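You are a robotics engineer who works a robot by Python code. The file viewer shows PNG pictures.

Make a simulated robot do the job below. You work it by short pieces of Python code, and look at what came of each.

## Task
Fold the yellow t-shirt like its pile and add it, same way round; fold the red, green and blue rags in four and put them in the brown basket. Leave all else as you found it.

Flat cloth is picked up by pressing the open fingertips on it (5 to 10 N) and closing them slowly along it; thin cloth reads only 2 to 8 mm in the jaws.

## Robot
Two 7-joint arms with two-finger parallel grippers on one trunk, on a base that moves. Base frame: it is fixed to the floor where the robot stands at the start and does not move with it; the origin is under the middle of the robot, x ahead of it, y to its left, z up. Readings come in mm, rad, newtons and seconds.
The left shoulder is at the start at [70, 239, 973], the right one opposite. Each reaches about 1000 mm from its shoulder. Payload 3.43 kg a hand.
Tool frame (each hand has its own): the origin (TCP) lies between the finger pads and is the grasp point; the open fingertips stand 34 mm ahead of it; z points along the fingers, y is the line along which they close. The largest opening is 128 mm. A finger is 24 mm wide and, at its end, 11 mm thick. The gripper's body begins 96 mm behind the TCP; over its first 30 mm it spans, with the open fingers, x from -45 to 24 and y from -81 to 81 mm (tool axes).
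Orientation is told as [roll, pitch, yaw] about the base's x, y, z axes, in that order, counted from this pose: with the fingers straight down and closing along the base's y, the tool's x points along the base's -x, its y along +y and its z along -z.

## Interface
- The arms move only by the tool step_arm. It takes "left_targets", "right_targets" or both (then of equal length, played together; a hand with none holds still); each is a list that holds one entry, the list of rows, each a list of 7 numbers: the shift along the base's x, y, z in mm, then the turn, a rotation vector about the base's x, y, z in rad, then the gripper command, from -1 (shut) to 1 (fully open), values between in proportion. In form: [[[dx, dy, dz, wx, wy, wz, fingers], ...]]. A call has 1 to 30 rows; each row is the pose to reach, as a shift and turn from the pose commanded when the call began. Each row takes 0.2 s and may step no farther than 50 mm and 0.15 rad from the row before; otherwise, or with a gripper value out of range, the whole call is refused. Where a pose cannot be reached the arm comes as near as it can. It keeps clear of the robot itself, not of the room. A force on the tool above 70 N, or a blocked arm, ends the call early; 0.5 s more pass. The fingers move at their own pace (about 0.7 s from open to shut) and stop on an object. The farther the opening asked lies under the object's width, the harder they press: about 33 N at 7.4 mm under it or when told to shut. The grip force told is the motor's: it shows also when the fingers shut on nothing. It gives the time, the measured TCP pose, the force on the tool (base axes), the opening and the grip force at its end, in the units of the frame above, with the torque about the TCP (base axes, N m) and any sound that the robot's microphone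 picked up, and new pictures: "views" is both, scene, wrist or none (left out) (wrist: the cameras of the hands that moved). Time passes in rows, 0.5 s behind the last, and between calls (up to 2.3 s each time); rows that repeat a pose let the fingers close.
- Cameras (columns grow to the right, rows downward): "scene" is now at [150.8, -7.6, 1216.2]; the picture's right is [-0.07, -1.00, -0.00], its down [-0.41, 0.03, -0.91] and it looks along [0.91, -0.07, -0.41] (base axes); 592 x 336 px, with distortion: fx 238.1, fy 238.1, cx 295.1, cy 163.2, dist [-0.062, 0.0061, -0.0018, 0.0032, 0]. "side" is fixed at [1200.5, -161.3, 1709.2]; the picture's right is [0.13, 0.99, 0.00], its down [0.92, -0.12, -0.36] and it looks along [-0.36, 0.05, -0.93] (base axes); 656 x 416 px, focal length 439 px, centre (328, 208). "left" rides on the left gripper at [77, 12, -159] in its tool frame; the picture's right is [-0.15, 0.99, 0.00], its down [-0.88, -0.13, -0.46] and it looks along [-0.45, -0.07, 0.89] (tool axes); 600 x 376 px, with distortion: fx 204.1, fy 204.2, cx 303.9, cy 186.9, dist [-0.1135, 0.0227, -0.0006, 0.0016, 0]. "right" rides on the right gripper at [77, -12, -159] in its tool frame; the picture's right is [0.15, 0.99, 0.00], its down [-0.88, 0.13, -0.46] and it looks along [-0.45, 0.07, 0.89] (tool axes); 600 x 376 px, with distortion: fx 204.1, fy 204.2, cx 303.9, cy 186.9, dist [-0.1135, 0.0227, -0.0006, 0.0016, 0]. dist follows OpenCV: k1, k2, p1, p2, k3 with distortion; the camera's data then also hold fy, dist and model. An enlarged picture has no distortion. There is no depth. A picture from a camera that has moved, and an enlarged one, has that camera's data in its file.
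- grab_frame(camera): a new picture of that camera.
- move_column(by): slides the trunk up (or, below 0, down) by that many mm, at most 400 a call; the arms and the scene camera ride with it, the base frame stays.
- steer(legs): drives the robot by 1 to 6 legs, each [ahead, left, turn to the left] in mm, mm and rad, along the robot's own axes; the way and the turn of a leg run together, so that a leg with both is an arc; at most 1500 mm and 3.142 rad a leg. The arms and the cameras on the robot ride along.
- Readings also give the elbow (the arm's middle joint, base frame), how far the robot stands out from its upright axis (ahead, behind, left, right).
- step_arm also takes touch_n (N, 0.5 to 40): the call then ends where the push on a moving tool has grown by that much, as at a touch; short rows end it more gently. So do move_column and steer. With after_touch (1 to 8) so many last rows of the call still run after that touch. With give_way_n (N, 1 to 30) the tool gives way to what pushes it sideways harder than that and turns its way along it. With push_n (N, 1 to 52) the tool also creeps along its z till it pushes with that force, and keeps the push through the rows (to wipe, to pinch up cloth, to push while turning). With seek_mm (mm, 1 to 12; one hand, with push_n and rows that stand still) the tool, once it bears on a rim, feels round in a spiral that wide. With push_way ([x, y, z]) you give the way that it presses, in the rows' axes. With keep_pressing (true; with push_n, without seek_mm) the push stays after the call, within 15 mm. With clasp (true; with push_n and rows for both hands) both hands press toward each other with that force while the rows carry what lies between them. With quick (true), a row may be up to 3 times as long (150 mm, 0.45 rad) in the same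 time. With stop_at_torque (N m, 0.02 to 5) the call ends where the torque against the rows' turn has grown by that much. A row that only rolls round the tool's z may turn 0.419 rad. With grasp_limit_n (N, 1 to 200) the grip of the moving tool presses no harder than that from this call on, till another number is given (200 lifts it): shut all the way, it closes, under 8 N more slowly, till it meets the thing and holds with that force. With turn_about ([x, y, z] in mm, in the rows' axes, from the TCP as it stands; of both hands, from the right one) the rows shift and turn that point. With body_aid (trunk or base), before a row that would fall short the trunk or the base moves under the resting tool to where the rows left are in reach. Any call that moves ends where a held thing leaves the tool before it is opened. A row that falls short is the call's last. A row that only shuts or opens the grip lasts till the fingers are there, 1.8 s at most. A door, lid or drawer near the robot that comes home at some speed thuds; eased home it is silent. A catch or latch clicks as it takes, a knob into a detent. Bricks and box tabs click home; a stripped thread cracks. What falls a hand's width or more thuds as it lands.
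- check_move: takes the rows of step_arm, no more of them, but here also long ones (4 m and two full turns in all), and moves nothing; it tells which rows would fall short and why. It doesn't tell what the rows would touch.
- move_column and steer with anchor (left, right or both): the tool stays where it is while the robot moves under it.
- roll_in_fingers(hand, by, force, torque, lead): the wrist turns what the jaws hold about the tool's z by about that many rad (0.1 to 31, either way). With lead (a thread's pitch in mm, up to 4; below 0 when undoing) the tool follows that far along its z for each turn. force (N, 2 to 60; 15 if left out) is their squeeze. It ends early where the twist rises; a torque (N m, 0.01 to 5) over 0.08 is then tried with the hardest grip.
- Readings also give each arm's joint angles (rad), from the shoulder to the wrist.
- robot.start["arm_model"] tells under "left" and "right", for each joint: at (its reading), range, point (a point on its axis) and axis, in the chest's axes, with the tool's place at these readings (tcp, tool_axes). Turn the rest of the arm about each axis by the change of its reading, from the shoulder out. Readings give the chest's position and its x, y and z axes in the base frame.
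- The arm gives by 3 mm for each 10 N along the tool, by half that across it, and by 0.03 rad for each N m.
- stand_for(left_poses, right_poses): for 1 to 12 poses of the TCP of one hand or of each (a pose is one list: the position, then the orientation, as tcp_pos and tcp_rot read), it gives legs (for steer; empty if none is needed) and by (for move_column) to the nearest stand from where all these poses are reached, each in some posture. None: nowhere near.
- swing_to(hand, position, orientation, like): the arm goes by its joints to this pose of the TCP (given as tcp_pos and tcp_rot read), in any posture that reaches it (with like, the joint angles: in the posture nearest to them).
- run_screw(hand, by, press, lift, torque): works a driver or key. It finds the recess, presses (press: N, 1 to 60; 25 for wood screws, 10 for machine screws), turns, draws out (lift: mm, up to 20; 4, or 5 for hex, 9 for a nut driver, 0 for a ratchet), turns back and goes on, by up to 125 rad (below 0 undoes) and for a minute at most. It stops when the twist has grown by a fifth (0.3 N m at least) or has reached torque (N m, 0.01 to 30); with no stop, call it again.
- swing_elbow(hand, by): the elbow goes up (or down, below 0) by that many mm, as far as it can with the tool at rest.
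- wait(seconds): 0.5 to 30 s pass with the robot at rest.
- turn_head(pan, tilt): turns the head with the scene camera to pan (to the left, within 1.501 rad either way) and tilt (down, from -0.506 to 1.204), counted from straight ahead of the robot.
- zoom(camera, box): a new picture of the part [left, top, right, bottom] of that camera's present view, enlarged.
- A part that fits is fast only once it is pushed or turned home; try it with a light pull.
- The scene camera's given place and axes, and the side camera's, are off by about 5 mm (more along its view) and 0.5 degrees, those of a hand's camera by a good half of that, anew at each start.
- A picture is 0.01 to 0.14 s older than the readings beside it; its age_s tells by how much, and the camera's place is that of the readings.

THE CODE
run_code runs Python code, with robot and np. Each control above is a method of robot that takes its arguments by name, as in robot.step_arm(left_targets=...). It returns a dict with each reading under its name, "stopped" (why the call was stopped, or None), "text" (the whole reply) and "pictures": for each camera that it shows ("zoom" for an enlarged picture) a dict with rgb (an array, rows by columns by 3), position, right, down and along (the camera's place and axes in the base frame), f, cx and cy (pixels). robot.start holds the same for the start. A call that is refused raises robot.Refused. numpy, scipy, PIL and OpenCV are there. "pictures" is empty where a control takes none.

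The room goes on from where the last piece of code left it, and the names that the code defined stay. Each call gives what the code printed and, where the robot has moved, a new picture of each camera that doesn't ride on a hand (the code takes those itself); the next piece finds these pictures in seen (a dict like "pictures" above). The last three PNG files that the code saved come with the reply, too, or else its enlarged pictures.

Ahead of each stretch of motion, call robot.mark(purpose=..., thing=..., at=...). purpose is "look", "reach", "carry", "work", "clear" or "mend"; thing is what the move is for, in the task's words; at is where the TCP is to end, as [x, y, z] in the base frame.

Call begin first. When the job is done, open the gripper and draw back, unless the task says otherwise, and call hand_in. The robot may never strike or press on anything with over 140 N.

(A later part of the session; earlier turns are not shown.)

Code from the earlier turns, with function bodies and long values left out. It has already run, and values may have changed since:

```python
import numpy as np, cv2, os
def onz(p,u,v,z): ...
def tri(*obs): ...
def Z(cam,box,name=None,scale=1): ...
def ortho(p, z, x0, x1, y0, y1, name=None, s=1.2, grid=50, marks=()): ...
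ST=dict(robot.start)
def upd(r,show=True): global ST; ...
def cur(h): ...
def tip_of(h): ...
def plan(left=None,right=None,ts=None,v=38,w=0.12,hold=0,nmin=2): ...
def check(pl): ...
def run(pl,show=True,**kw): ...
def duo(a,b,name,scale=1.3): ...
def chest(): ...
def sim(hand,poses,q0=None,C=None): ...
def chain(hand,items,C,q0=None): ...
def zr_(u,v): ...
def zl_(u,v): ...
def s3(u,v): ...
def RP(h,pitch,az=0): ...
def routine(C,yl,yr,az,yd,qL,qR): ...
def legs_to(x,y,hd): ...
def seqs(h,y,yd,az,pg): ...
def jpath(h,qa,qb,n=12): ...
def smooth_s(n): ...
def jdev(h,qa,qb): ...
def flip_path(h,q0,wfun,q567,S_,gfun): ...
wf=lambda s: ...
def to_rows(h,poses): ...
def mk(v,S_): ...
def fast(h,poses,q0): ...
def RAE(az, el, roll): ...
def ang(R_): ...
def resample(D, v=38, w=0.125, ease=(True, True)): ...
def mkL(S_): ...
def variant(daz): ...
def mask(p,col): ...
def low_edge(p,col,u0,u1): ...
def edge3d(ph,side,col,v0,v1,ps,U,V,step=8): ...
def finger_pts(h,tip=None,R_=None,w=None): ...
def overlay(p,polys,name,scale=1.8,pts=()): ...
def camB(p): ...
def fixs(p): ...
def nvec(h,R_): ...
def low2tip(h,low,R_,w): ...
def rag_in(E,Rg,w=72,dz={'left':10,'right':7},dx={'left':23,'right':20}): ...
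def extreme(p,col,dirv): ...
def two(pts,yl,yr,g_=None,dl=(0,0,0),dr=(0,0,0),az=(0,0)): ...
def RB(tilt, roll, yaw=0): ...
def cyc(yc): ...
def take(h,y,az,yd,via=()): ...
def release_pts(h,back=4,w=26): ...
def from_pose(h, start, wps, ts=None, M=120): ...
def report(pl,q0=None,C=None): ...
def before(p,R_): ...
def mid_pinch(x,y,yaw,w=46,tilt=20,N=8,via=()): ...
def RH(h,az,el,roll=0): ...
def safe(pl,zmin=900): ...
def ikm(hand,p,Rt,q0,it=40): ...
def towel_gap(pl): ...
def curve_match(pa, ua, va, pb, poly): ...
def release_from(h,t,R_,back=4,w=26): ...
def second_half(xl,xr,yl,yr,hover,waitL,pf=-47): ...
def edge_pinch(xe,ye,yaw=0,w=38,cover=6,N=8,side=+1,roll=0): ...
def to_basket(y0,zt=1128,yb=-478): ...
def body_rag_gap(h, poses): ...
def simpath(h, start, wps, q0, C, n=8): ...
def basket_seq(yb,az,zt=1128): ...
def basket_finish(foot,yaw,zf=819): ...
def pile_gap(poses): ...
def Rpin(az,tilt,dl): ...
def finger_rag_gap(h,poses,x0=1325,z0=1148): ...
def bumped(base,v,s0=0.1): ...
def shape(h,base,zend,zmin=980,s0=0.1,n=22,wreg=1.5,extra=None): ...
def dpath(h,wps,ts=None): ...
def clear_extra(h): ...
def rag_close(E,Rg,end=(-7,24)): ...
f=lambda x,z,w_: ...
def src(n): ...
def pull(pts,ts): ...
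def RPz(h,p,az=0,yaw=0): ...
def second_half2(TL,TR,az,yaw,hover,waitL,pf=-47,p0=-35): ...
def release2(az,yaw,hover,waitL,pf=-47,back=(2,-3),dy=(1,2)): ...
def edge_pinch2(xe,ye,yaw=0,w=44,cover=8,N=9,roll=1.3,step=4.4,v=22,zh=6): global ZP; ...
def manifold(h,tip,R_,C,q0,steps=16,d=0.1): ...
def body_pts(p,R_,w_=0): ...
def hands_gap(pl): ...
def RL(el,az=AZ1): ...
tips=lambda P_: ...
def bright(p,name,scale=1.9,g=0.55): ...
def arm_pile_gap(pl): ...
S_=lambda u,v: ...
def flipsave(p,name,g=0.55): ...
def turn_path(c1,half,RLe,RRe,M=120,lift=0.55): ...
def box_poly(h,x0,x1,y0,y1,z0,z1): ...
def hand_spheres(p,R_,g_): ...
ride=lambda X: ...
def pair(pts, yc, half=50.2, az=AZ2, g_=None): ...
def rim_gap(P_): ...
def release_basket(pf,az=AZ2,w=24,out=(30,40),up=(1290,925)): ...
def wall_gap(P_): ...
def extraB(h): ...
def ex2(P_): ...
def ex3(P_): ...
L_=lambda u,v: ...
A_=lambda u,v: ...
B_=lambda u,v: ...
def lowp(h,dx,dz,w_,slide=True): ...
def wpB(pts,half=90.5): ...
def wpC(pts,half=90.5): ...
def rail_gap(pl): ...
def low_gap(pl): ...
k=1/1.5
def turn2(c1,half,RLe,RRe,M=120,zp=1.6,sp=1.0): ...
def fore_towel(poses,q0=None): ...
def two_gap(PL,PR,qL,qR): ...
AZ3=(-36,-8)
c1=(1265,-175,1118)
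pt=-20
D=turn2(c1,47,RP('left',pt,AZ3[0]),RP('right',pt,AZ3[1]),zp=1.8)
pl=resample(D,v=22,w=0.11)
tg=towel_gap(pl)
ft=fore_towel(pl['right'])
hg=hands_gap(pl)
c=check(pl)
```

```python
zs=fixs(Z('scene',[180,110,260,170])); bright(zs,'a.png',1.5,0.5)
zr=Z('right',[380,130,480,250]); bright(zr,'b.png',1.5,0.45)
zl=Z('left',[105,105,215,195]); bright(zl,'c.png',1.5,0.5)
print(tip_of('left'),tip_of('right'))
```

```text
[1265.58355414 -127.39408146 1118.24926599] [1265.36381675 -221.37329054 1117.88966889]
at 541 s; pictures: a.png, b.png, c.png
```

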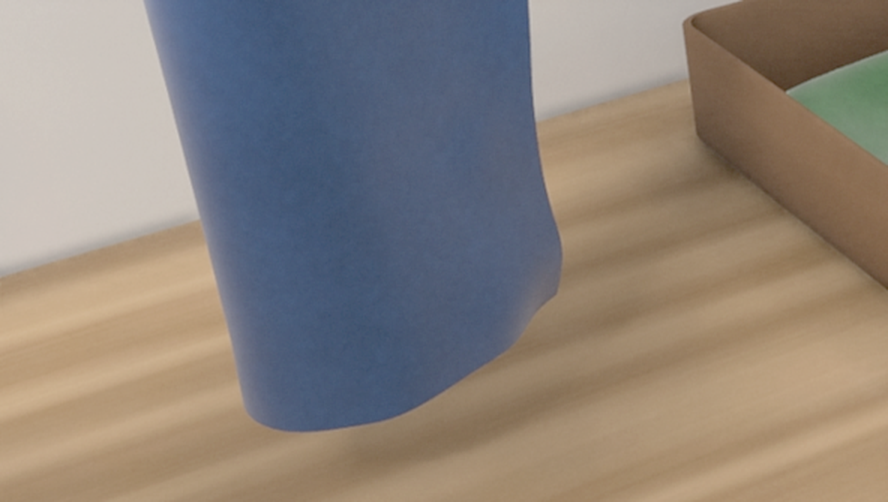

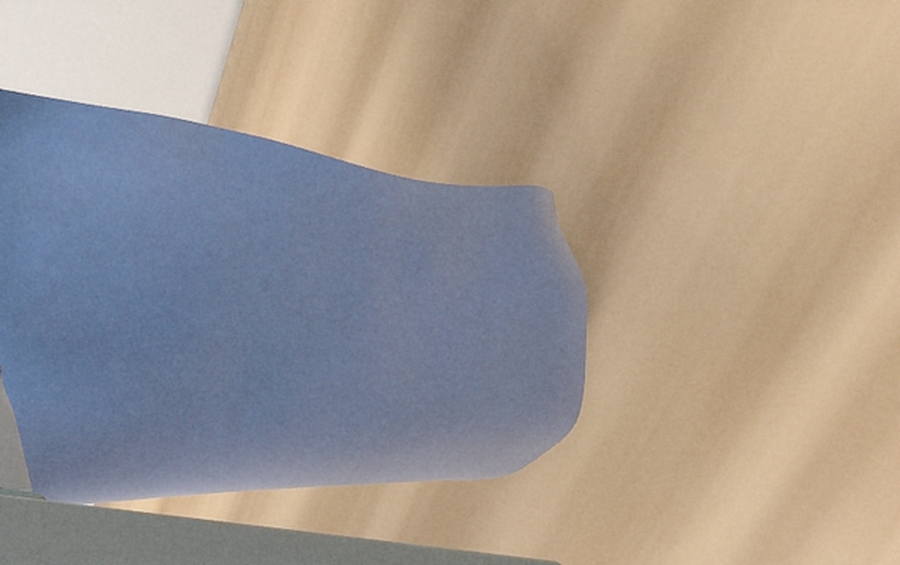

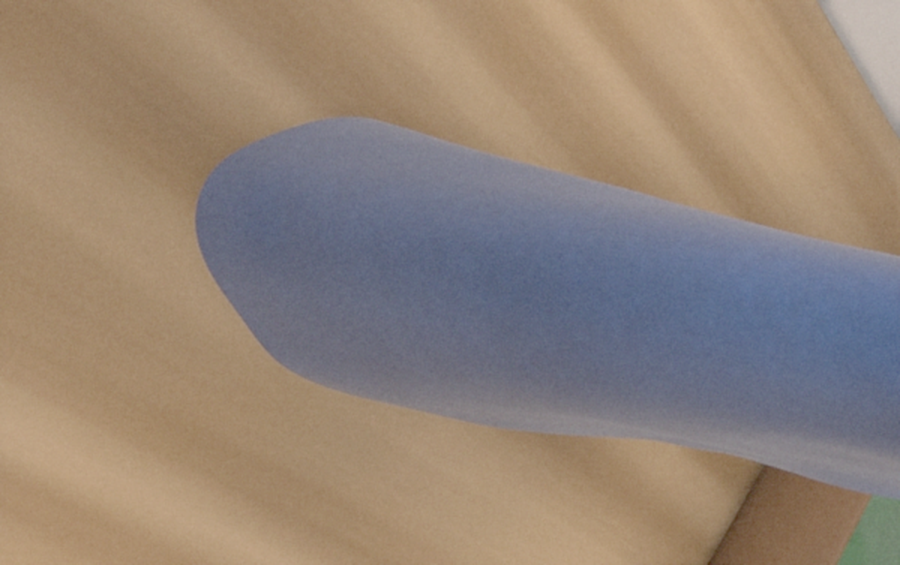

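```python
for nm,a_,b_ in (('corner',(557,291),(553,190)),('k1',(515,345),(586,285)),('k2',(405,412),(580,415))):
    X,e=tri((zs,a_[0]*k,a_[1]*k),(zr,b_[0]*k,b_[1]*k)); print(nm,X.round(1),e)
for z_ in (845,855):
    print(z_)
    print(' scene',[onz(zs,u*k,v*k,z_).round()[:2].tolist() for u,v in ((243,405),(260,424),(300,432),(405,412),(515,345),(557,291))])
    print(' right',[onz(zr,u*k,v*k,z_).round()[:2].tolist() for u,v in ((490,478),(540,458),(580,415),(586,285),(553,190))])
    print(' left',[onz(zl,u*k,v*k,z_).round()[:2].tolist() for u,v in ((350,117),(290,127),(225,160),(196,215),(230,300),(275,360),(330,388))])
```

```text
corner [1276.5 -230.7  844.4] [0.1, 0.1]
k1 [1253.9 -202.9  844.1] [0.5, 0.5]
k2 [1240.6 -157.7  842. ] [0.5, 0.5]
845
 scene [[1274.0, -115.0], [1260.0, -116.0], [1247.0, -125.0], [1237.0, -156.0], [1252.0, -203.0], [1276.0, -230.0]]
 right [[1257.0, -121.0], [1245.0, -138.0], [1239.0, -159.0], [1254.0, -203.0], [1276.0, -231.0]]
 left [[1307.0, -136.0], [1295.0, -128.0], [1279.0, -122.0], [1264.0, -125.0], [1252.0, -141.0], [1245.0, -157.0], [1246.0, -171.0]]
855
 scene [[1258.0, -112.0], [1244.0, -113.0], [1232.0, -121.0], [1222.0, -152.0], [1237.0, -197.0], [1260.0, -224.0]]
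 right [[1252.0, -125.0], [1240.0, -142.0], [1234.0, -162.0], [1249.0, -205.0], [1271.0, -232.0]]
 left [[1302.0, -130.0], [1291.0, -122.0], [1275.0, -117.0], [1261.0, -119.0], [1249.0, -135.0], [1243.0, -150.0], [1244.0, -165.0]]
at 541 s; pictures: none, as the robot has not moved
```

```python
man=manifold('right',tip_of('right'),cur('right')[1],chest(),ST['right_joint angles'])
print([m[1].astype(int).tolist() for m in man if 1000<m[1][2]<1200])
robot.mark(purpose='carry',thing='blue rag',at=[1222,-510,1165])
r=upd(robot.swing_elbow(hand='right',by=-150))
W=pair([(1266,1146,-17,(0,0),-270),(1264,1156,-15,(0,0),-380),(1258,1154,-15,(0,0),-462)],-462,half=47,az=AZ3)
pl=plan(**W,ts=[0.33,0.7,1],v=24); report(pl)
tg=towel_gap(pl); ft=fore_towel(pl['right']); hg=hands_gap(pl); print(tg,ft,hg,wall_gap(pl['right']),rail_gap(pl)); c=check(pl)
```

```text
[[882, -416, 1001], [875, -425, 1015], [869, -433, 1031], [862, -439, 1046], [855, -444, 1062], [848, -448, 1077], [841, -451, 1093], [834, -453, 1109], [827, -454, 1125], [820, -453, 1141], [813, -452, 1157], [806, -449, 1173]]
t 542.8 stopped: None
  left [1239.8, -107.3, 1127.6] [1.286, -0.204, -2.169] F [-4.6, -0.2, -1.6] w 8.2 g 32.3 elb [1132.0, 349.0, 1103.0] q [1.85, 0.681, -1.335, 2.086, 0.754, -1.332, -0.115]
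  right [1233.8, -216.7, 1129.7] [-1.225, 0.047, 1.445] F [-2.8, -0.9, 0.4] w 2.7 g 32.8 elb [860.0, -441.0, 1051.0] q [1.658, 0.323, -1.079, 1.822, 0.658, -1.497, -0.592]
   robot x, y, heading: [564.9, 74.0, -0.42] | stands out: [770.0, 300.0, 560.0, 420.0] | chest position: [566.8, 73.1, 998.7]
left 15 err 0 elbow z 1103 1132 y 70 340 end [1084.   70. 1131.] [ 1.87  0.   -1.43  1.31  0.58 -1.2  -0.16]
right 15 err 0 elbow z 1024 1048 y -547 -444 end [ 737. -547. 1025.] [ 1.59  0.7  -0.95  1.53  0.93 -1.03 -1.1 ]
43 15 (62, (13, 18, 18)) 68 144
15 rows; every row is in reach
at 543 s; pictures: scene, side
```

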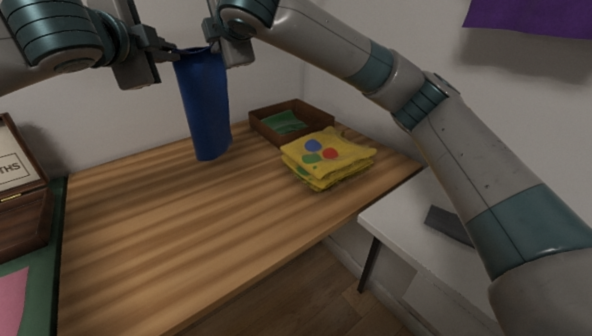

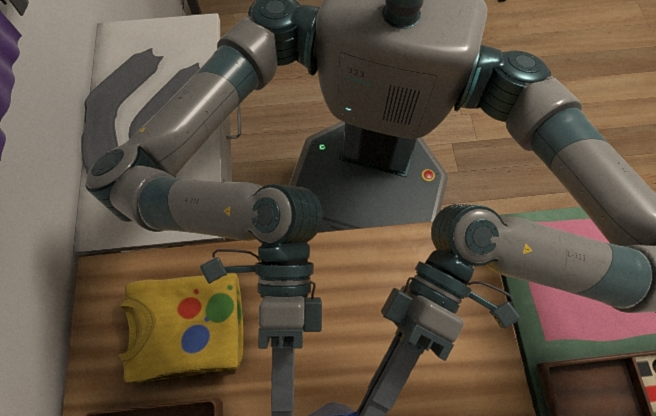

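```python
W=pair([(1267,1147,-17,(0,0),-270),(1266,1155,-15,(0,0),-375),(1262,1147,-16,(-2,0),-444),(1254,1112,-21,(-6,0),-464)],-464,half=47,az=AZ3)
pl=plan(**W,ts=[0.3,0.6,0.82,1],v=22); report(pl)
tg=towel_gap(pl); ft=fore_towel(pl['right']); hg=hands_gap(pl); print(tg,ft,hg,wall_gap(pl['right']),rail_gap(pl)); c=check(pl)
print([((a[0]+34*a[1][:,2]+b[0]+34*b[1][:,2])/2).round().astype(int).tolist() for a,b in zip(pl['left'],pl['right'])])
if 'every row' in c['text'] and safe(pl,950) and hg[0]>25 and tg>12 and ft>12:
    robot.mark(purpose='carry',thing='blue rag',at=[float(v) for v in pl['right'][-1][0].round()])
    r=run(pl)
    zr=Z('right',[370,110,520,280]); bright(zr,'b.png',1.5,0.45)
    zl=Z('left',[95,95,235,225]); bright(zl,'c.png',1.5,0.5)
    zs=fixs(Z('scene',[235,70,345,150])); bright(zs,'a.png',1.5,0.55)
```

```text
left 17 err 0 elbow z 1103 1131 y 68 341 end [1090.   69. 1113.] [ 1.83  0.01 -1.41  1.32  0.62 -1.22 -0.13]
right 17 err 0 elbow z 1019 1049 y -550 -443 end [ 731. -550. 1020.] [ 1.58  0.72 -0.98  1.54  0.98 -1.09 -1.12]
40 17 (62, (9, 18, 18)) 66 144
17 rows; every row is in reach
[[1266, -181, 1121], [1266, -196, 1127], [1267, -215, 1134], [1267, -235, 1140], [1267, -255, 1145], [1267, -276, 1148], [1267, -297, 1150], [1267, -317, 1152], [1267, -338, 1154], [1266, -359, 1155], [1266, -380, 1155], [1265, -400, 1154], [1264, -421, 1152], [1262, -441, 1148], [1259, -457, 1134], [1256, -463, 1119], [1254, -464, 1112]]
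t 547.6 stopped: None
  left [1230.0, -398.7, 1122.3] [1.276, -0.213, -2.169] F [-5.0, -0.2, -1.9] w 8.2 g 32.4 elb [1090.0, 70.0, 1112.0] q [1.827, 0.012, -1.4, 1.344, 0.609, -1.232, -0.131]
  right [1218.7, -508.2, 1123.9] [-1.211, 0.049, 1.44] F [-2.4, -0.3, 0.4] w 2.7 g 33.1 elb [730.0, -551.0, 1017.0] q [1.571, 0.721, -0.956, 1.557, 0.969, -1.107, -1.119]
   left joints allow a turn about the tool's z of: [3.491, -3.316] | right joints allow a turn about the tool's z of: [5.411, -2.094] | robot x, y, heading: [564.9, 74.0, -0.42] | stands out: [880.0, 300.0, 300.0, 590.0] | chest position: [566.1, 70.9, 997.5]
at 548 s; pictures: scene, side, b.png, c.png, a.png
```

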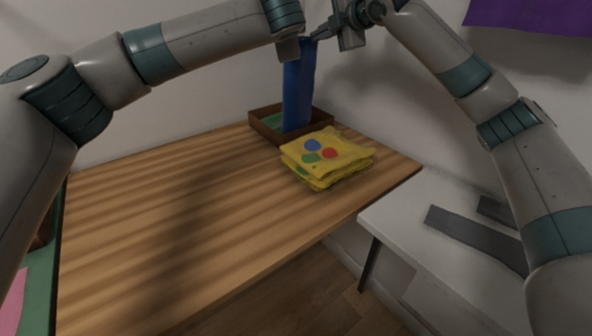

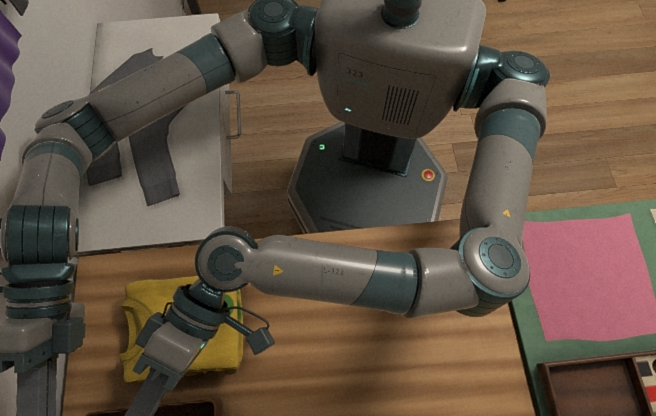

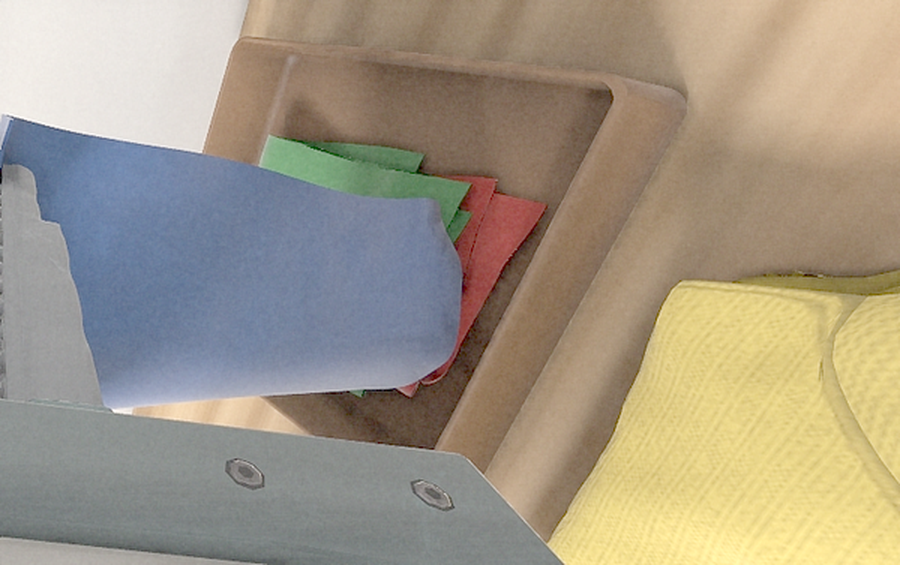

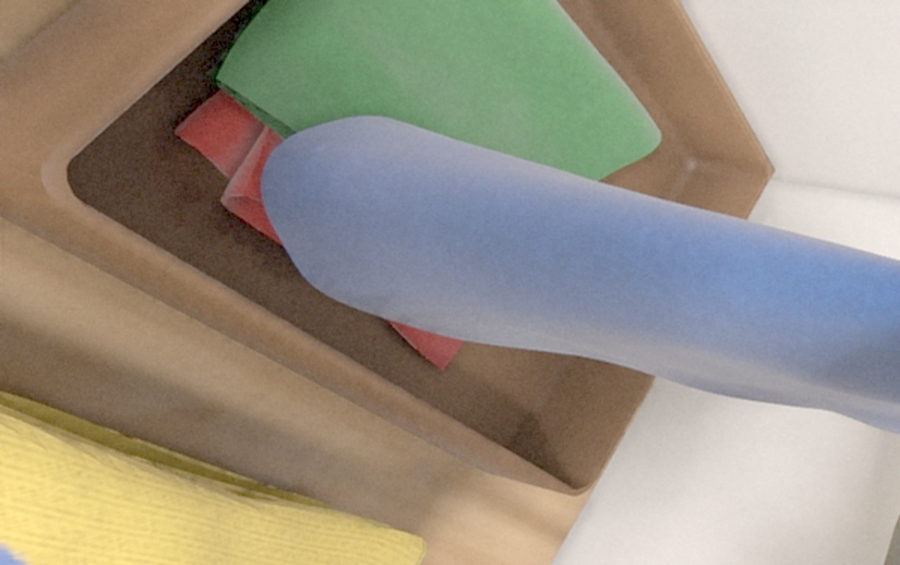

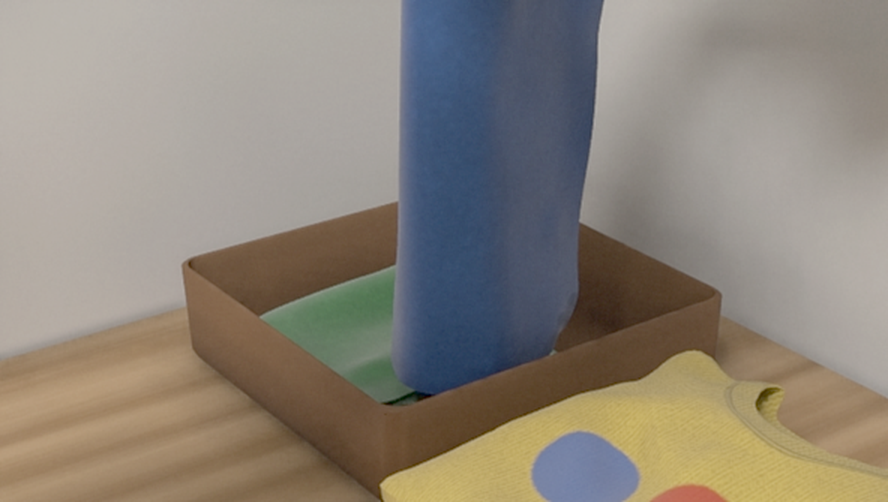

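```python
z_=837
print(' right',[onz(zr,u*k,v*k,z_).round()[:2].tolist() for u,v in ((400,388),(430,376),(456,342),(461,262),(434,199))])
print(' left',[onz(zl,u*k,v*k,z_).round()[:2].tolist() for u,v in ((375,116),(300,132),(262,185),(285,250),(320,292),(380,318))])
print('rim',[onz(zr,u*k,v*k,863).round()[:2].tolist() for u,v in ((612,95),(440,448),(245,40))],[onz(zl,u*k,v*k,863).round()[:2].tolist() for u,v in ((68,170),(575,488),(772,172))])
print('green',tri((zl,218*k,78*k),(zr,362*k,396*k)),tri((zl,661*k,135*k),(zr,270*k,136*k)), onz(zr,472*k,184*k,816).round(),onz(zr,424*k,155*k,812).round())
print('red',onz(zl,176*k,131*k,806).round(),tri((zl,444*k,368*k),(zr,546*k,204*k)))
ortho(zl,830,1180,1450,-620,-340,'a.png',s=2.5); ortho(zr,830,1180,1450,-620,-340,'b.png',s=2.5)
```

```text
right [[1248.0, -412.0], [1237.0, -427.0], [1232.0, -451.0], [1245.0, -492.0], [1270.0, -520.0]]
 left [[1299.0, -428.0], [1277.0, -414.0], [1254.0, -416.0], [1240.0, -433.0], [1234.0, -451.0], [1237.0, -474.0]]
rim [[1205.0, -582.0], [1207.0, -405.0], [1415.0, -594.0]] [[1221.0, -369.0], [1210.0, -582.0], [1434.0, -599.0]]
green (array([1274.13836986, -391.06345762,  828.98871219]), [2.9, 2.9]) (array([1394.51978837, -533.13763648,  840.27563786]), [3.2, 3.2]) [1266. -531.  816.] [1299. -541.  812.]
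red [1262. -404.  806.] (array([1236.73387915, -529.70063231,  808.96977549]), [3.3, 3.3])
at 548 s; pictures: a.png, b.png
```

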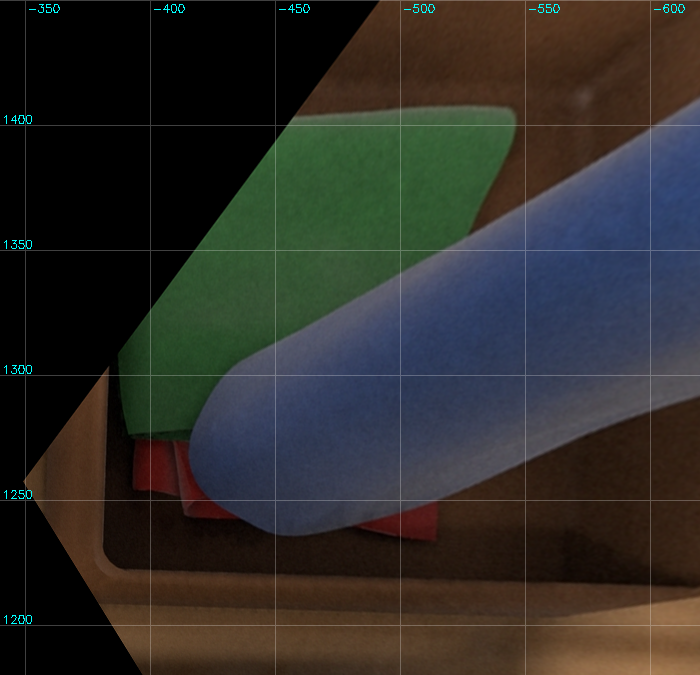

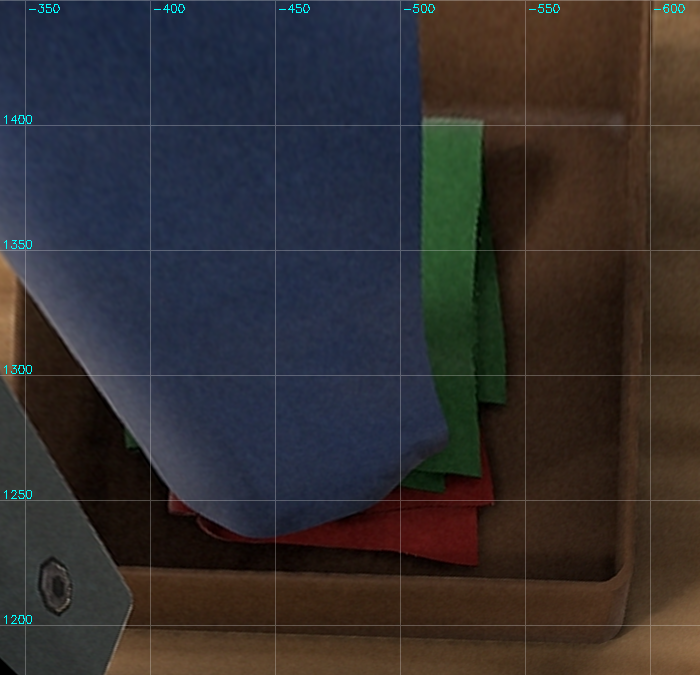

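```python
for xb in (1222,1208):
    W=pair([(xb+14,1110,-22,(-6,0)),(xb,1102,-24,(-6,0)),(xb+6,1082,-27,(-5,0)),(1262,1048,-33,(-3,0)),(1318,1003,-40,(0,0))],-466,half=47,az=AZ3)
    pl=plan(**W,ts=[0.15,0.3,0.45,0.72,1],v=14); report(pl)
    print(towel_gap(pl),fore_towel(pl['right']),hands_gap(pl),wall_gap(pl['right']))
```

```text
left 15 err 0 elbow z 1055 1111 y 62 66 end [1100.   62. 1056.] [ 1.69  0.01 -1.33  1.09  0.84 -1.09 -0.27]
right 15 err 0 elbow z 1015 1026 y -560 -497 end [ 810. -497. 1027.] [ 1.61  0.5  -1.08  1.14  1.08 -1.21 -1.35]
29 12 (62, (14, 18, 18)) 64
left 17 err 0 elbow z 1055 1113 y 60 66 end [1100.   62. 1055.] [ 1.69  0.01 -1.33  1.09  0.84 -1.09 -0.27]
right 17 err 0 elbow z 1013 1026 y -566 -497 end [ 810. -497. 1027.] [ 1.61  0.5  -1.08  1.14  1.08 -1.21 -1.35]
24 11 (62, (16, 18, 18)) 64
at 548 s; pictures: none, as the robot has not moved
```

```python
W=pair([(1228,1110,-19,(-6,0)),(1210,1104,-19,(-6,0))],-465,half=47,az=AZ3)
pl=plan(**W,ts=[0.55,1],v=14); report(pl)
tg=towel_gap(pl); ft=fore_towel(pl['right']); hg=hands_gap(pl); print(tg,ft,hg); c=check(pl)
if 'every row' in c['text'] and safe(pl,950) and hg[0]>25 and tg>12 and ft>12:
    robot.mark(purpose='work',thing='blue rag',at=[float(v) for v in pl['right'][-1][0].round()])
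    r=run(pl)
    zr=Z('right',[350,110,500,280]); bright(zr,'b.png',1.5,0.45)
    zl=Z('left',[105,95,245,225]); bright(zl,'c.png',1.5,0.5)
    zs=fixs(Z('scene',[235,70,345,150])); bright(zs,'a.png',1.5,0.55)
```

```text
left 6 err 0 elbow z 1109 1110 y 62 66 end [1088.   62. 1110.] [ 1.82 -0.   -1.42  1.45  0.56 -1.32 -0.06]
right 6 err 0 elbow z 999 1013 y -570 -553 end [ 693. -571. 1000.] [ 1.52  0.82 -0.93  1.71  0.96 -1.1  -1.05]
19 17 (63, (5, 18, 18))
6 rows; every row is in reach
t 550.4 stopped: None
  left [1187.9, -398.1, 1112.9] [1.292, -0.189, -2.173] F [-4.1, -0.4, -1.8] w 8.2 g 31.4 elb [1087.0, 66.0, 1115.0] q [1.838, 0.0, -1.426, 1.456, 0.578, -1.326, -0.054]
  right [1175.1, -506.9, 1115.1] [-1.232, 0.049, 1.438] F [-2.9, -0.3, -0.7] w 2.7 g 33.3 elb [692.0, -570.0, 1003.0] q [1.527, 0.819, -0.929, 1.717, 0.962, -1.119, -1.051]
   left joints allow a turn about the tool's z of: [3.665, -3.142] | right joints allow a turn about the tool's z of: [5.411, -2.094] | robot x, y, heading: [564.9, 74.0, -0.42] | stands out: [840.0, 300.0, 300.0, 620.0] | chest position: [565.9, 70.9, 997.0]
at 551 s; pictures: scene, side, b.png, c.png, a.png
```

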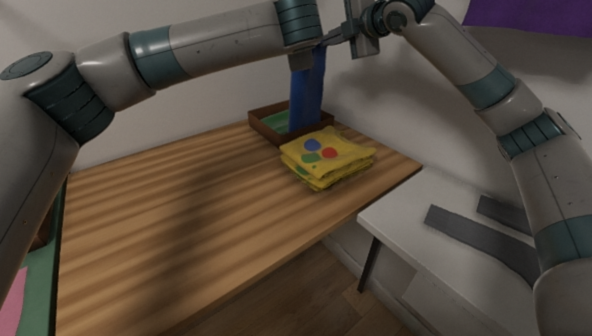

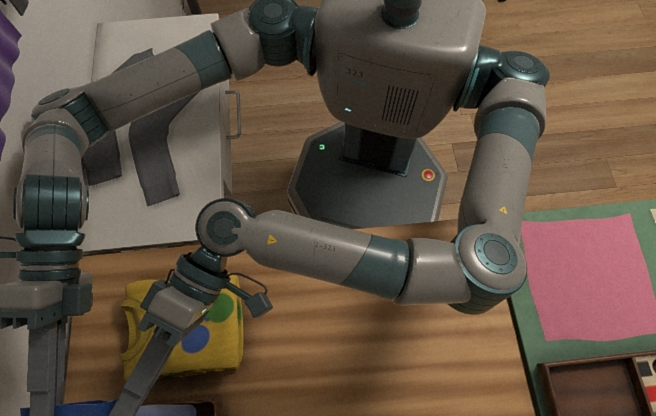

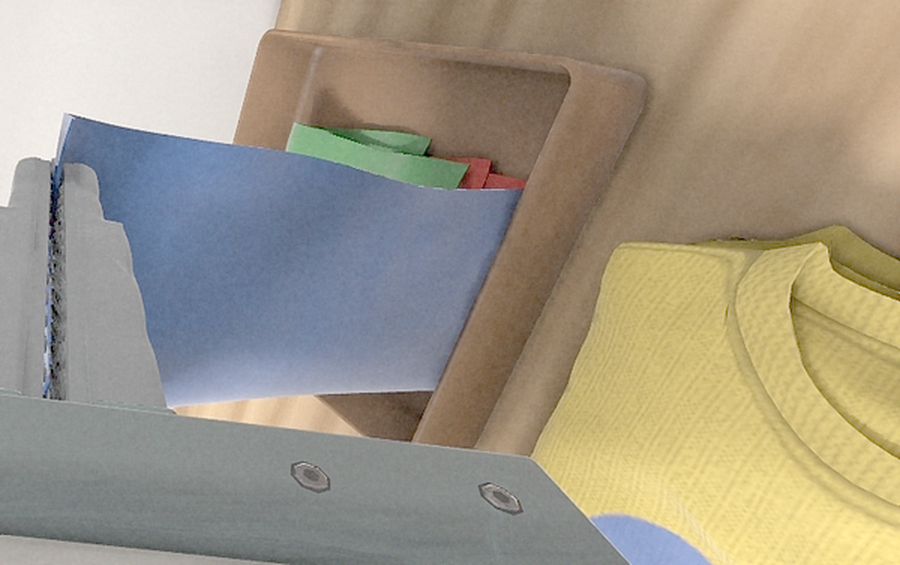

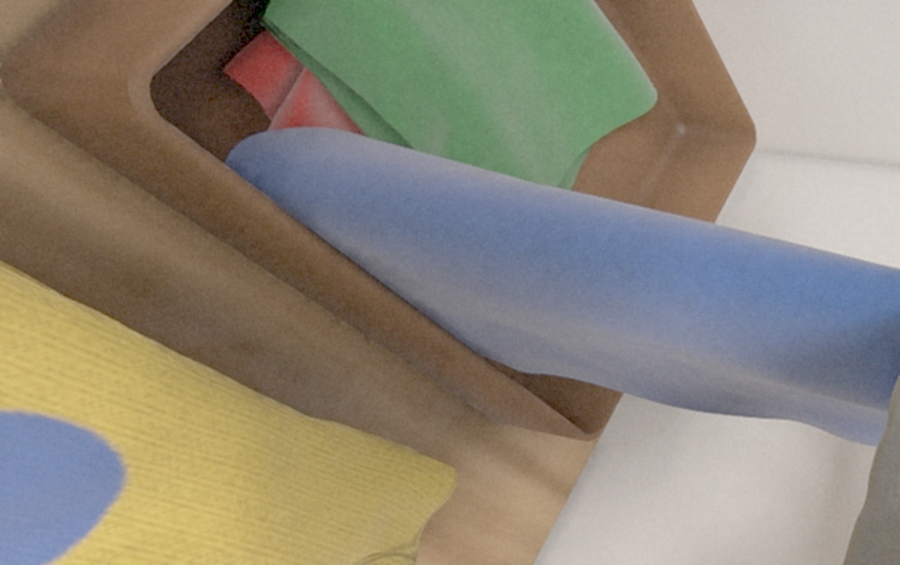

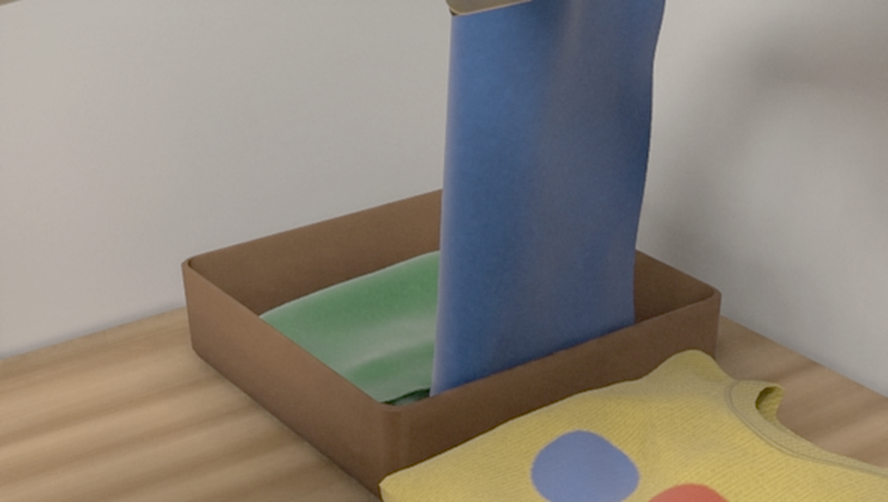

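```python
W=pair([(1222,1087,-22,(-5,0)),(1264,1061,-28,(-3,0)),(1314,1023,-35,(0,0)),(1356,984,-42,(0,0)),(1376,962,-46,(0,0))],-466,half=47,az=AZ3)
pl=plan(**W,ts=[0.1,0.33,0.62,0.87,1],v=15); report(pl)
tg=towel_gap(pl); ft=fore_towel(pl['right']); hg=hands_gap(pl); print(tg,ft,hg,wall_gap(pl['right']),rail_gap(pl)); c=check(pl)
if 'every row' in c['text'] and safe(pl,950) and hg[0]>25 and tg>12 and ft>12:
    r=run(pl)
    pr=robot.grab_frame(camera='right')['pictures']['right']; plf=robot.grab_frame(camera='left')['pictures']['left']
    zr=Z('right',[290,90,520,290]); bright(zr,'b.png',1.5,0.45)
    zl=Z('left',[90,80,320,260]); bright(zl,'c.png',1.5,0.5)
    zs=fixs(Z('scene',[235,70,345,150])); bright(zs,'a.png',1.5,0.55)
```

```text
left 17 err 0 elbow z 1042 1109 y 39 68 end [1089.   40. 1042.] [ 1.66 -0.05 -1.3   0.77  1.01 -0.96 -0.5 ]
right 17 err 0 elbow z 1000 1045 y -569 -424 end [ 874. -424. 1045.] [ 1.65  0.27 -1.1   0.67  1.12 -1.16 -1.58]
21 18 (62, (10, 18, 18)) 64 146
17 rows; every row is in reach
t 555.7 stopped: None
  left [1356.5, -398.0, 982.1] [0.88, -0.438, -2.04] F [-3.8, -0.1, -1.3] w 8.5 g 32.2 elb [1093.0, 48.0, 1041.0] q [1.653, -0.033, -1.295, 0.831, 0.974, -0.976, -0.463]
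  right [1353.4, -507.2, 986.3] [-0.784, 0.096, 1.475] F [-1.2, -0.5, 0.2] w 2.7 g 32.5 elb [869.0, -431.0, 1042.0] q [1.639, 0.293, -1.079, 0.737, 1.094, -1.173, -1.546]
   left joints allow a turn about the tool's z of: [2.618, -4.014] | right joints allow a turn about the tool's z of: [4.712, -1.396] | robot x, y, heading: [564.9, 74.0, -0.42] | stands out: [1000.0, 300.0, 300.0, 420.0] | chest position: [567.1, 71.3, 997.5]
at 556 s; pictures: scene, side, b.png, c.png, a.png
```

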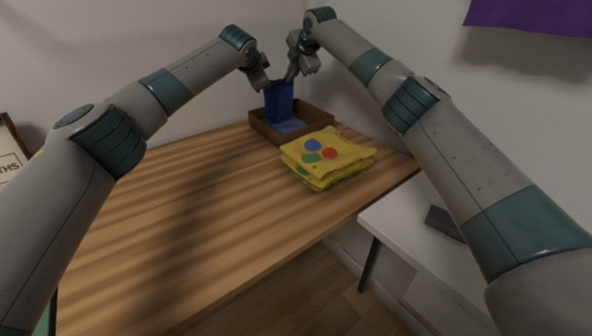

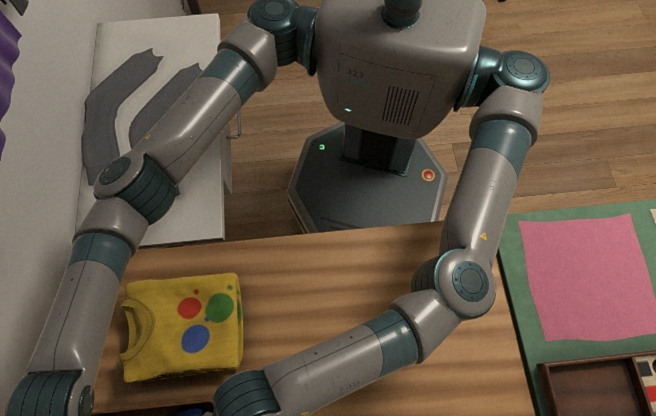

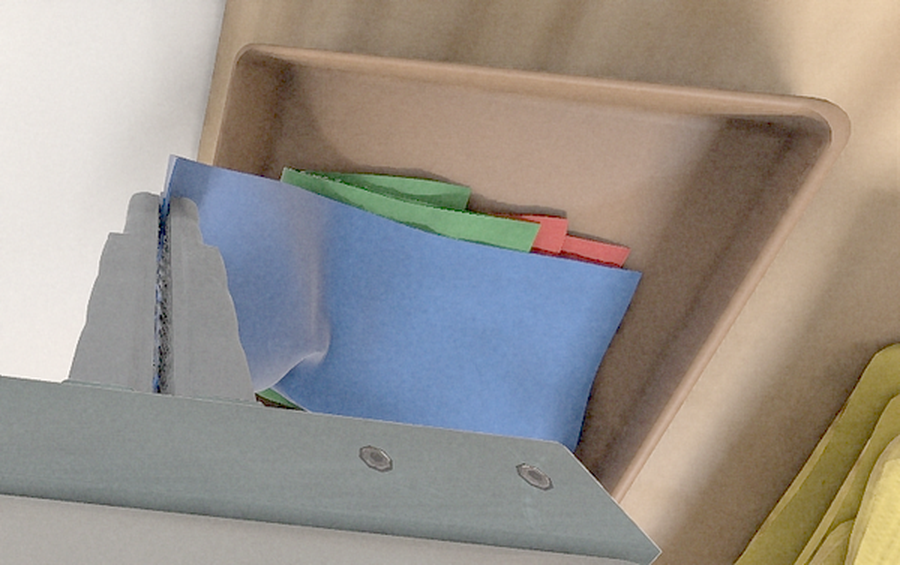

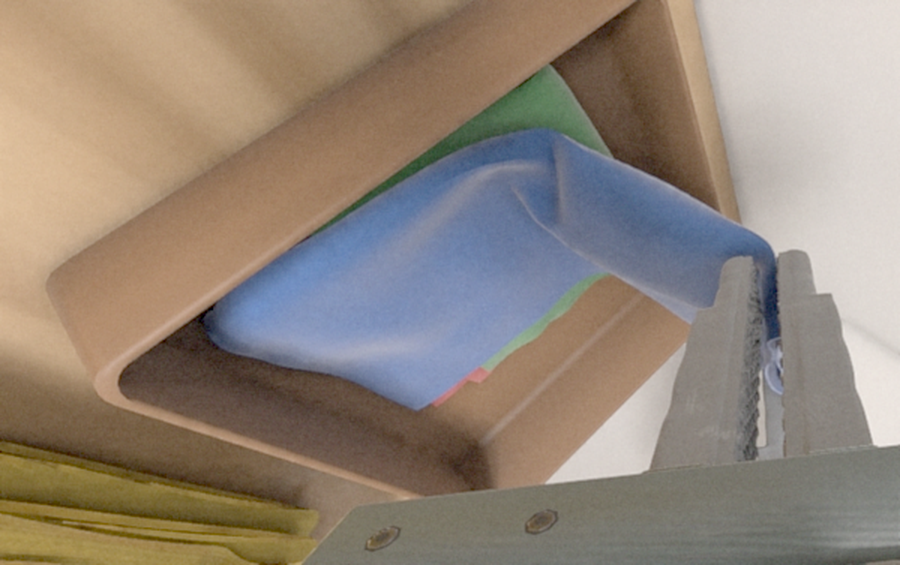

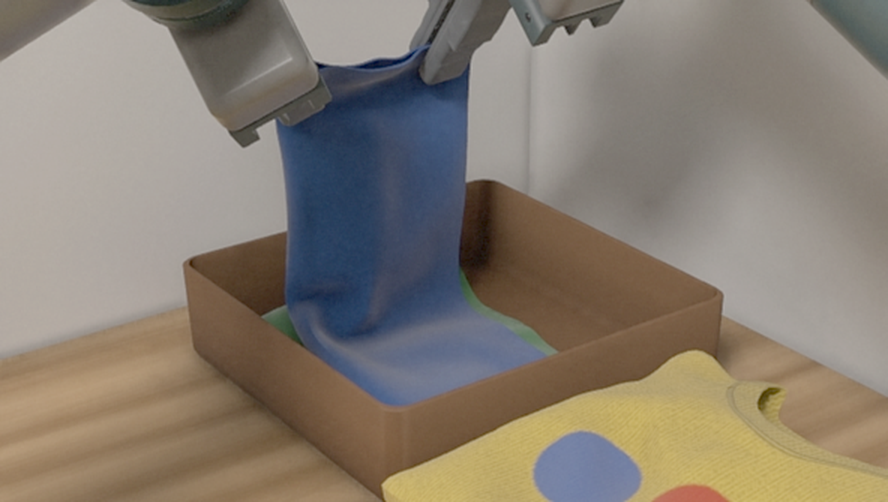

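```python
print('corner',tri((zr,641*k,272*k),(zl,417*k,409*k)))
for z_ in (812,822,832):
    print(z_,'left',[onz(zl,u*k,v*k,z_).round()[:2].tolist() for u,v in ((205,322),(215,346),(270,363),(335,374),(417,409))],'right',[onz(zr,u*k,v*k,z_).round()[:2].tolist() for u,v in ((641,272),(600,370),(578,448))])
print('kink',tri((zl,560*k,200*k),(zs,352*k,330*k)))
ortho(zl,825,1180,1450,-620,-340,'a.png',s=2.5); ortho(zr,818,1180,1450,-620,-340,'b.png',s=2.5)
print(tip_of('left'),tip_of('right'))
```

```text
corner (array([1230.90400761, -520.38064573,  806.16526389]), [2.4, 2.4])
812 left [[1230.0, -402.0], [1223.0, -412.0], [1226.0, -433.0], [1233.0, -459.0], [1235.0, -514.0]] right [[1229.0, -521.0], [1227.0, -472.0], [1221.0, -432.0]]
822 left [[1233.0, -395.0], [1227.0, -405.0], [1229.0, -425.0], [1236.0, -450.0], [1238.0, -503.0]] right [[1229.0, -522.0], [1227.0, -475.0], [1222.0, -436.0]]
832 left [[1236.0, -389.0], [1230.0, -398.0], [1233.0, -417.0], [1239.0, -441.0], [1241.0, -491.0]] right [[1230.0, -523.0], [1228.0, -478.0], [1223.0, -440.0]]
kink (array([1365.06902607, -448.43329731,  821.72202079]), [7.7, 7.7])
[1375.71851897 -418.04434321  962.48182389] [1377.07718864 -511.79345376  962.33563227]
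at 556 s; pictures: a.png, b.png
```

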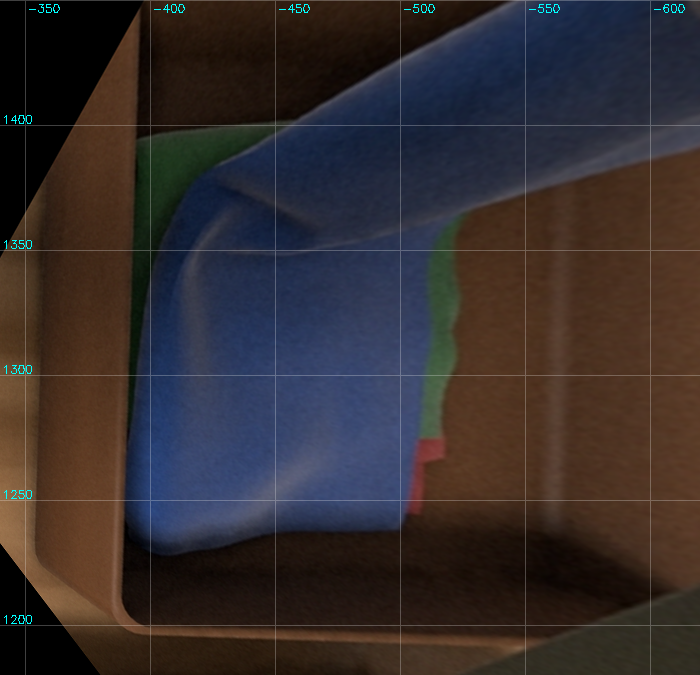

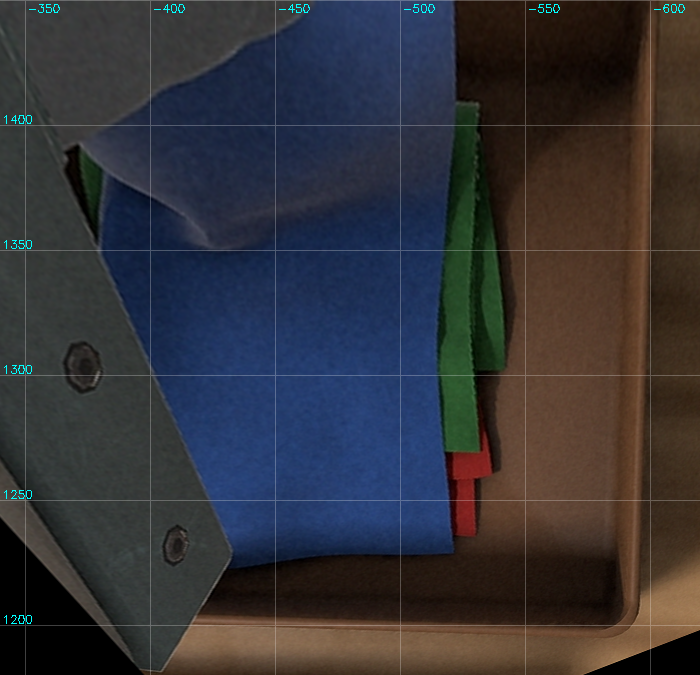

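```python
def pairA(pts,half=47):
    W={'left':[],'right':[]}
    for x,y,z,p_,aL,aR in pts:
        W['left'].append((np.array([x,y+half,z]),RP('left',p_,aL),None)); W['right'].append((np.array([x,y-half,z]),RP('right',p_,aR),None))
    return W
for yf,aL,pf,zf in ((-456,-33,-72,853),(-458,-30,-70,851),(-456,-36,-72,856)):
    W=pairA([(1345,-463,950,-52,-36,-8),(1305,-460,922,-60,(aL-36)/2,-8),(1273,yf-1,886,-67,aL,-8),(1255,yf,zf,pf,aL,-8)])
    pl=plan(**W,ts=[0.2,0.5,0.77,1],v=14); report(pl)
    print(towel_gap(pl),fore_towel(pl['right']),hands_gap(pl),'rim',rim_gap(pl['left']),rim_gap(pl['right']),'pile',pile_gap(pl['left']),pile_gap(pl['right']),'wall',wall_gap(pl['right']))
    c=check(pl)
```

```text
left 14 err 0 elbow z 988 1039 y 43 55 end [1101.   56.  989.] [ 1.53 -0.01 -1.23  1.02  1.17 -1.21 -0.24]
right 14 err 0 elbow z 1011 1042 y -461 -429 end [ 848. -461. 1011.] [ 1.57  0.38 -1.18  0.93  1.16 -1.58 -1.49]
115 100 (54, (10, 18, 18)) rim 16 24 pile 34 59 wall 65
14 rows; every row is in reach
left 14 err 0 elbow z 996 1039 y 38 48 end [1095.   44.  996.] [ 1.54 -0.04 -1.26  0.99  1.14 -1.24 -0.23]
right 14 err 0 elbow z 1004 1042 y -470 -429 end [ 840. -470. 1004.] [ 1.56  0.41 -1.17  0.98  1.16 -1.56 -1.47]
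115 100 (47, (12, 18, 18)) rim 18 22 pile 33 53 wall 65
14 rows; every row is in reach
left 14 err 0 elbow z 981 1039 y 43 67 end [1108.   68.  981.] [ 1.51  0.02 -1.22  1.06  1.16 -1.17 -0.24]
right 14 err 0 elbow z 1012 1042 y -461 -429 end [ 849. -461. 1013.] [ 1.58  0.38 -1.18  0.92  1.16 -1.59 -1.49]
115 100 (62, (9, 18, 18)) rim 16 25 pile 33 62 wall 65
14 rows; every row is in reach
at 556 s; pictures: scene, side
```

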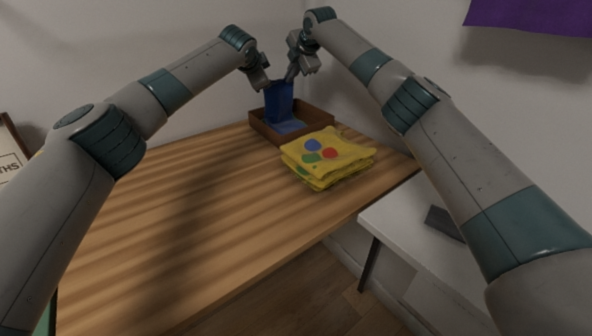

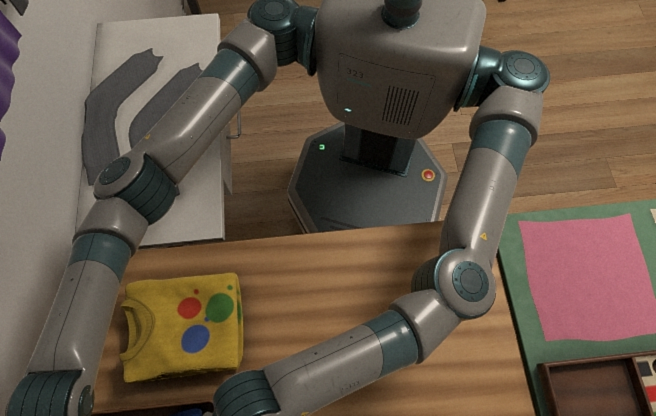

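```python
W=pairA([(1345,-463,950,-52,-36,-8),(1305,-460,922,-59,-35,-8),(1273,-458,885,-65,-33,-8),(1255,-457,851,-68,-33,-8)])
pl=plan(**W,ts=[0.2,0.5,0.77,1],v=14); report(pl)
hg=hands_gap(pl); g_=[rim_gap(pl['left']),rim_gap(pl['right']),pile_gap(pl['left']),pile_gap(pl['right'])]; print(hg,g_); c=check(pl)
if 'every row' in c['text'] and safe(pl,950) and hg[0]>25 and min(g_)>12:
    robot.mark(purpose='work',thing='blue rag',at=[float(v) for v in pl['right'][-1][0].round()])
    r=run(pl)
    zr=Z('right',[170,80,430,260]); bright(zr,'b.png',1.5,0.45)
    zl=Z('left',[190,80,450,260]); bright(zl,'c.png',1.5,0.5)
    zs=fixs(Z('scene',[235,70,345,150])); bright(zs,'a.png',1.5,0.55)
```

```text
left 14 err 0 elbow z 986 1039 y 43 60 end [1104.   60.  986.] [ 1.52  0.   -1.27  1.08  1.1  -1.19 -0.2 ]
right 14 err 0 elbow z 999 1042 y -478 -429 end [ 832. -478.  999.] [ 1.54  0.44 -1.16  1.04  1.15 -1.53 -1.44]
(54, (12, 18, 18)) [15, 21, 25, 49]
14 rows; every row is in reach
t 559.1 stopped: None
  left [1244.3, -391.9, 877.8] [0.445, -0.525, -1.808] F [-2.4, -1.0, -0.6] w 7.5 g 29.9 elb [1104.0, 63.0, 990.0] q [1.531, 0.007, -1.269, 1.091, 1.105, -1.199, -0.19]
  right [1241.7, -498.9, 882.4] [-0.384, 0.134, 1.517] F [0.1, 0.1, 1.0] w 2.7 g 32.8 elb [828.0, -480.0, 1001.0] q [1.548, 0.447, -1.169, 1.066, 1.15, -1.543, -1.417]
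   left joints allow a turn about the tool's z of: [2.793, -3.665] | right joints allow a turn about the tool's z of: [5.411, -1.571] | robot x, y, heading: [564.9, 74.0, -0.42] | stands out: [880.0, 300.0, 300.0, 480.0] | chest position: [566.8, 71.1, 997.1]
at 559 s; pictures: scene, side, b.png, c.png, a.png
```

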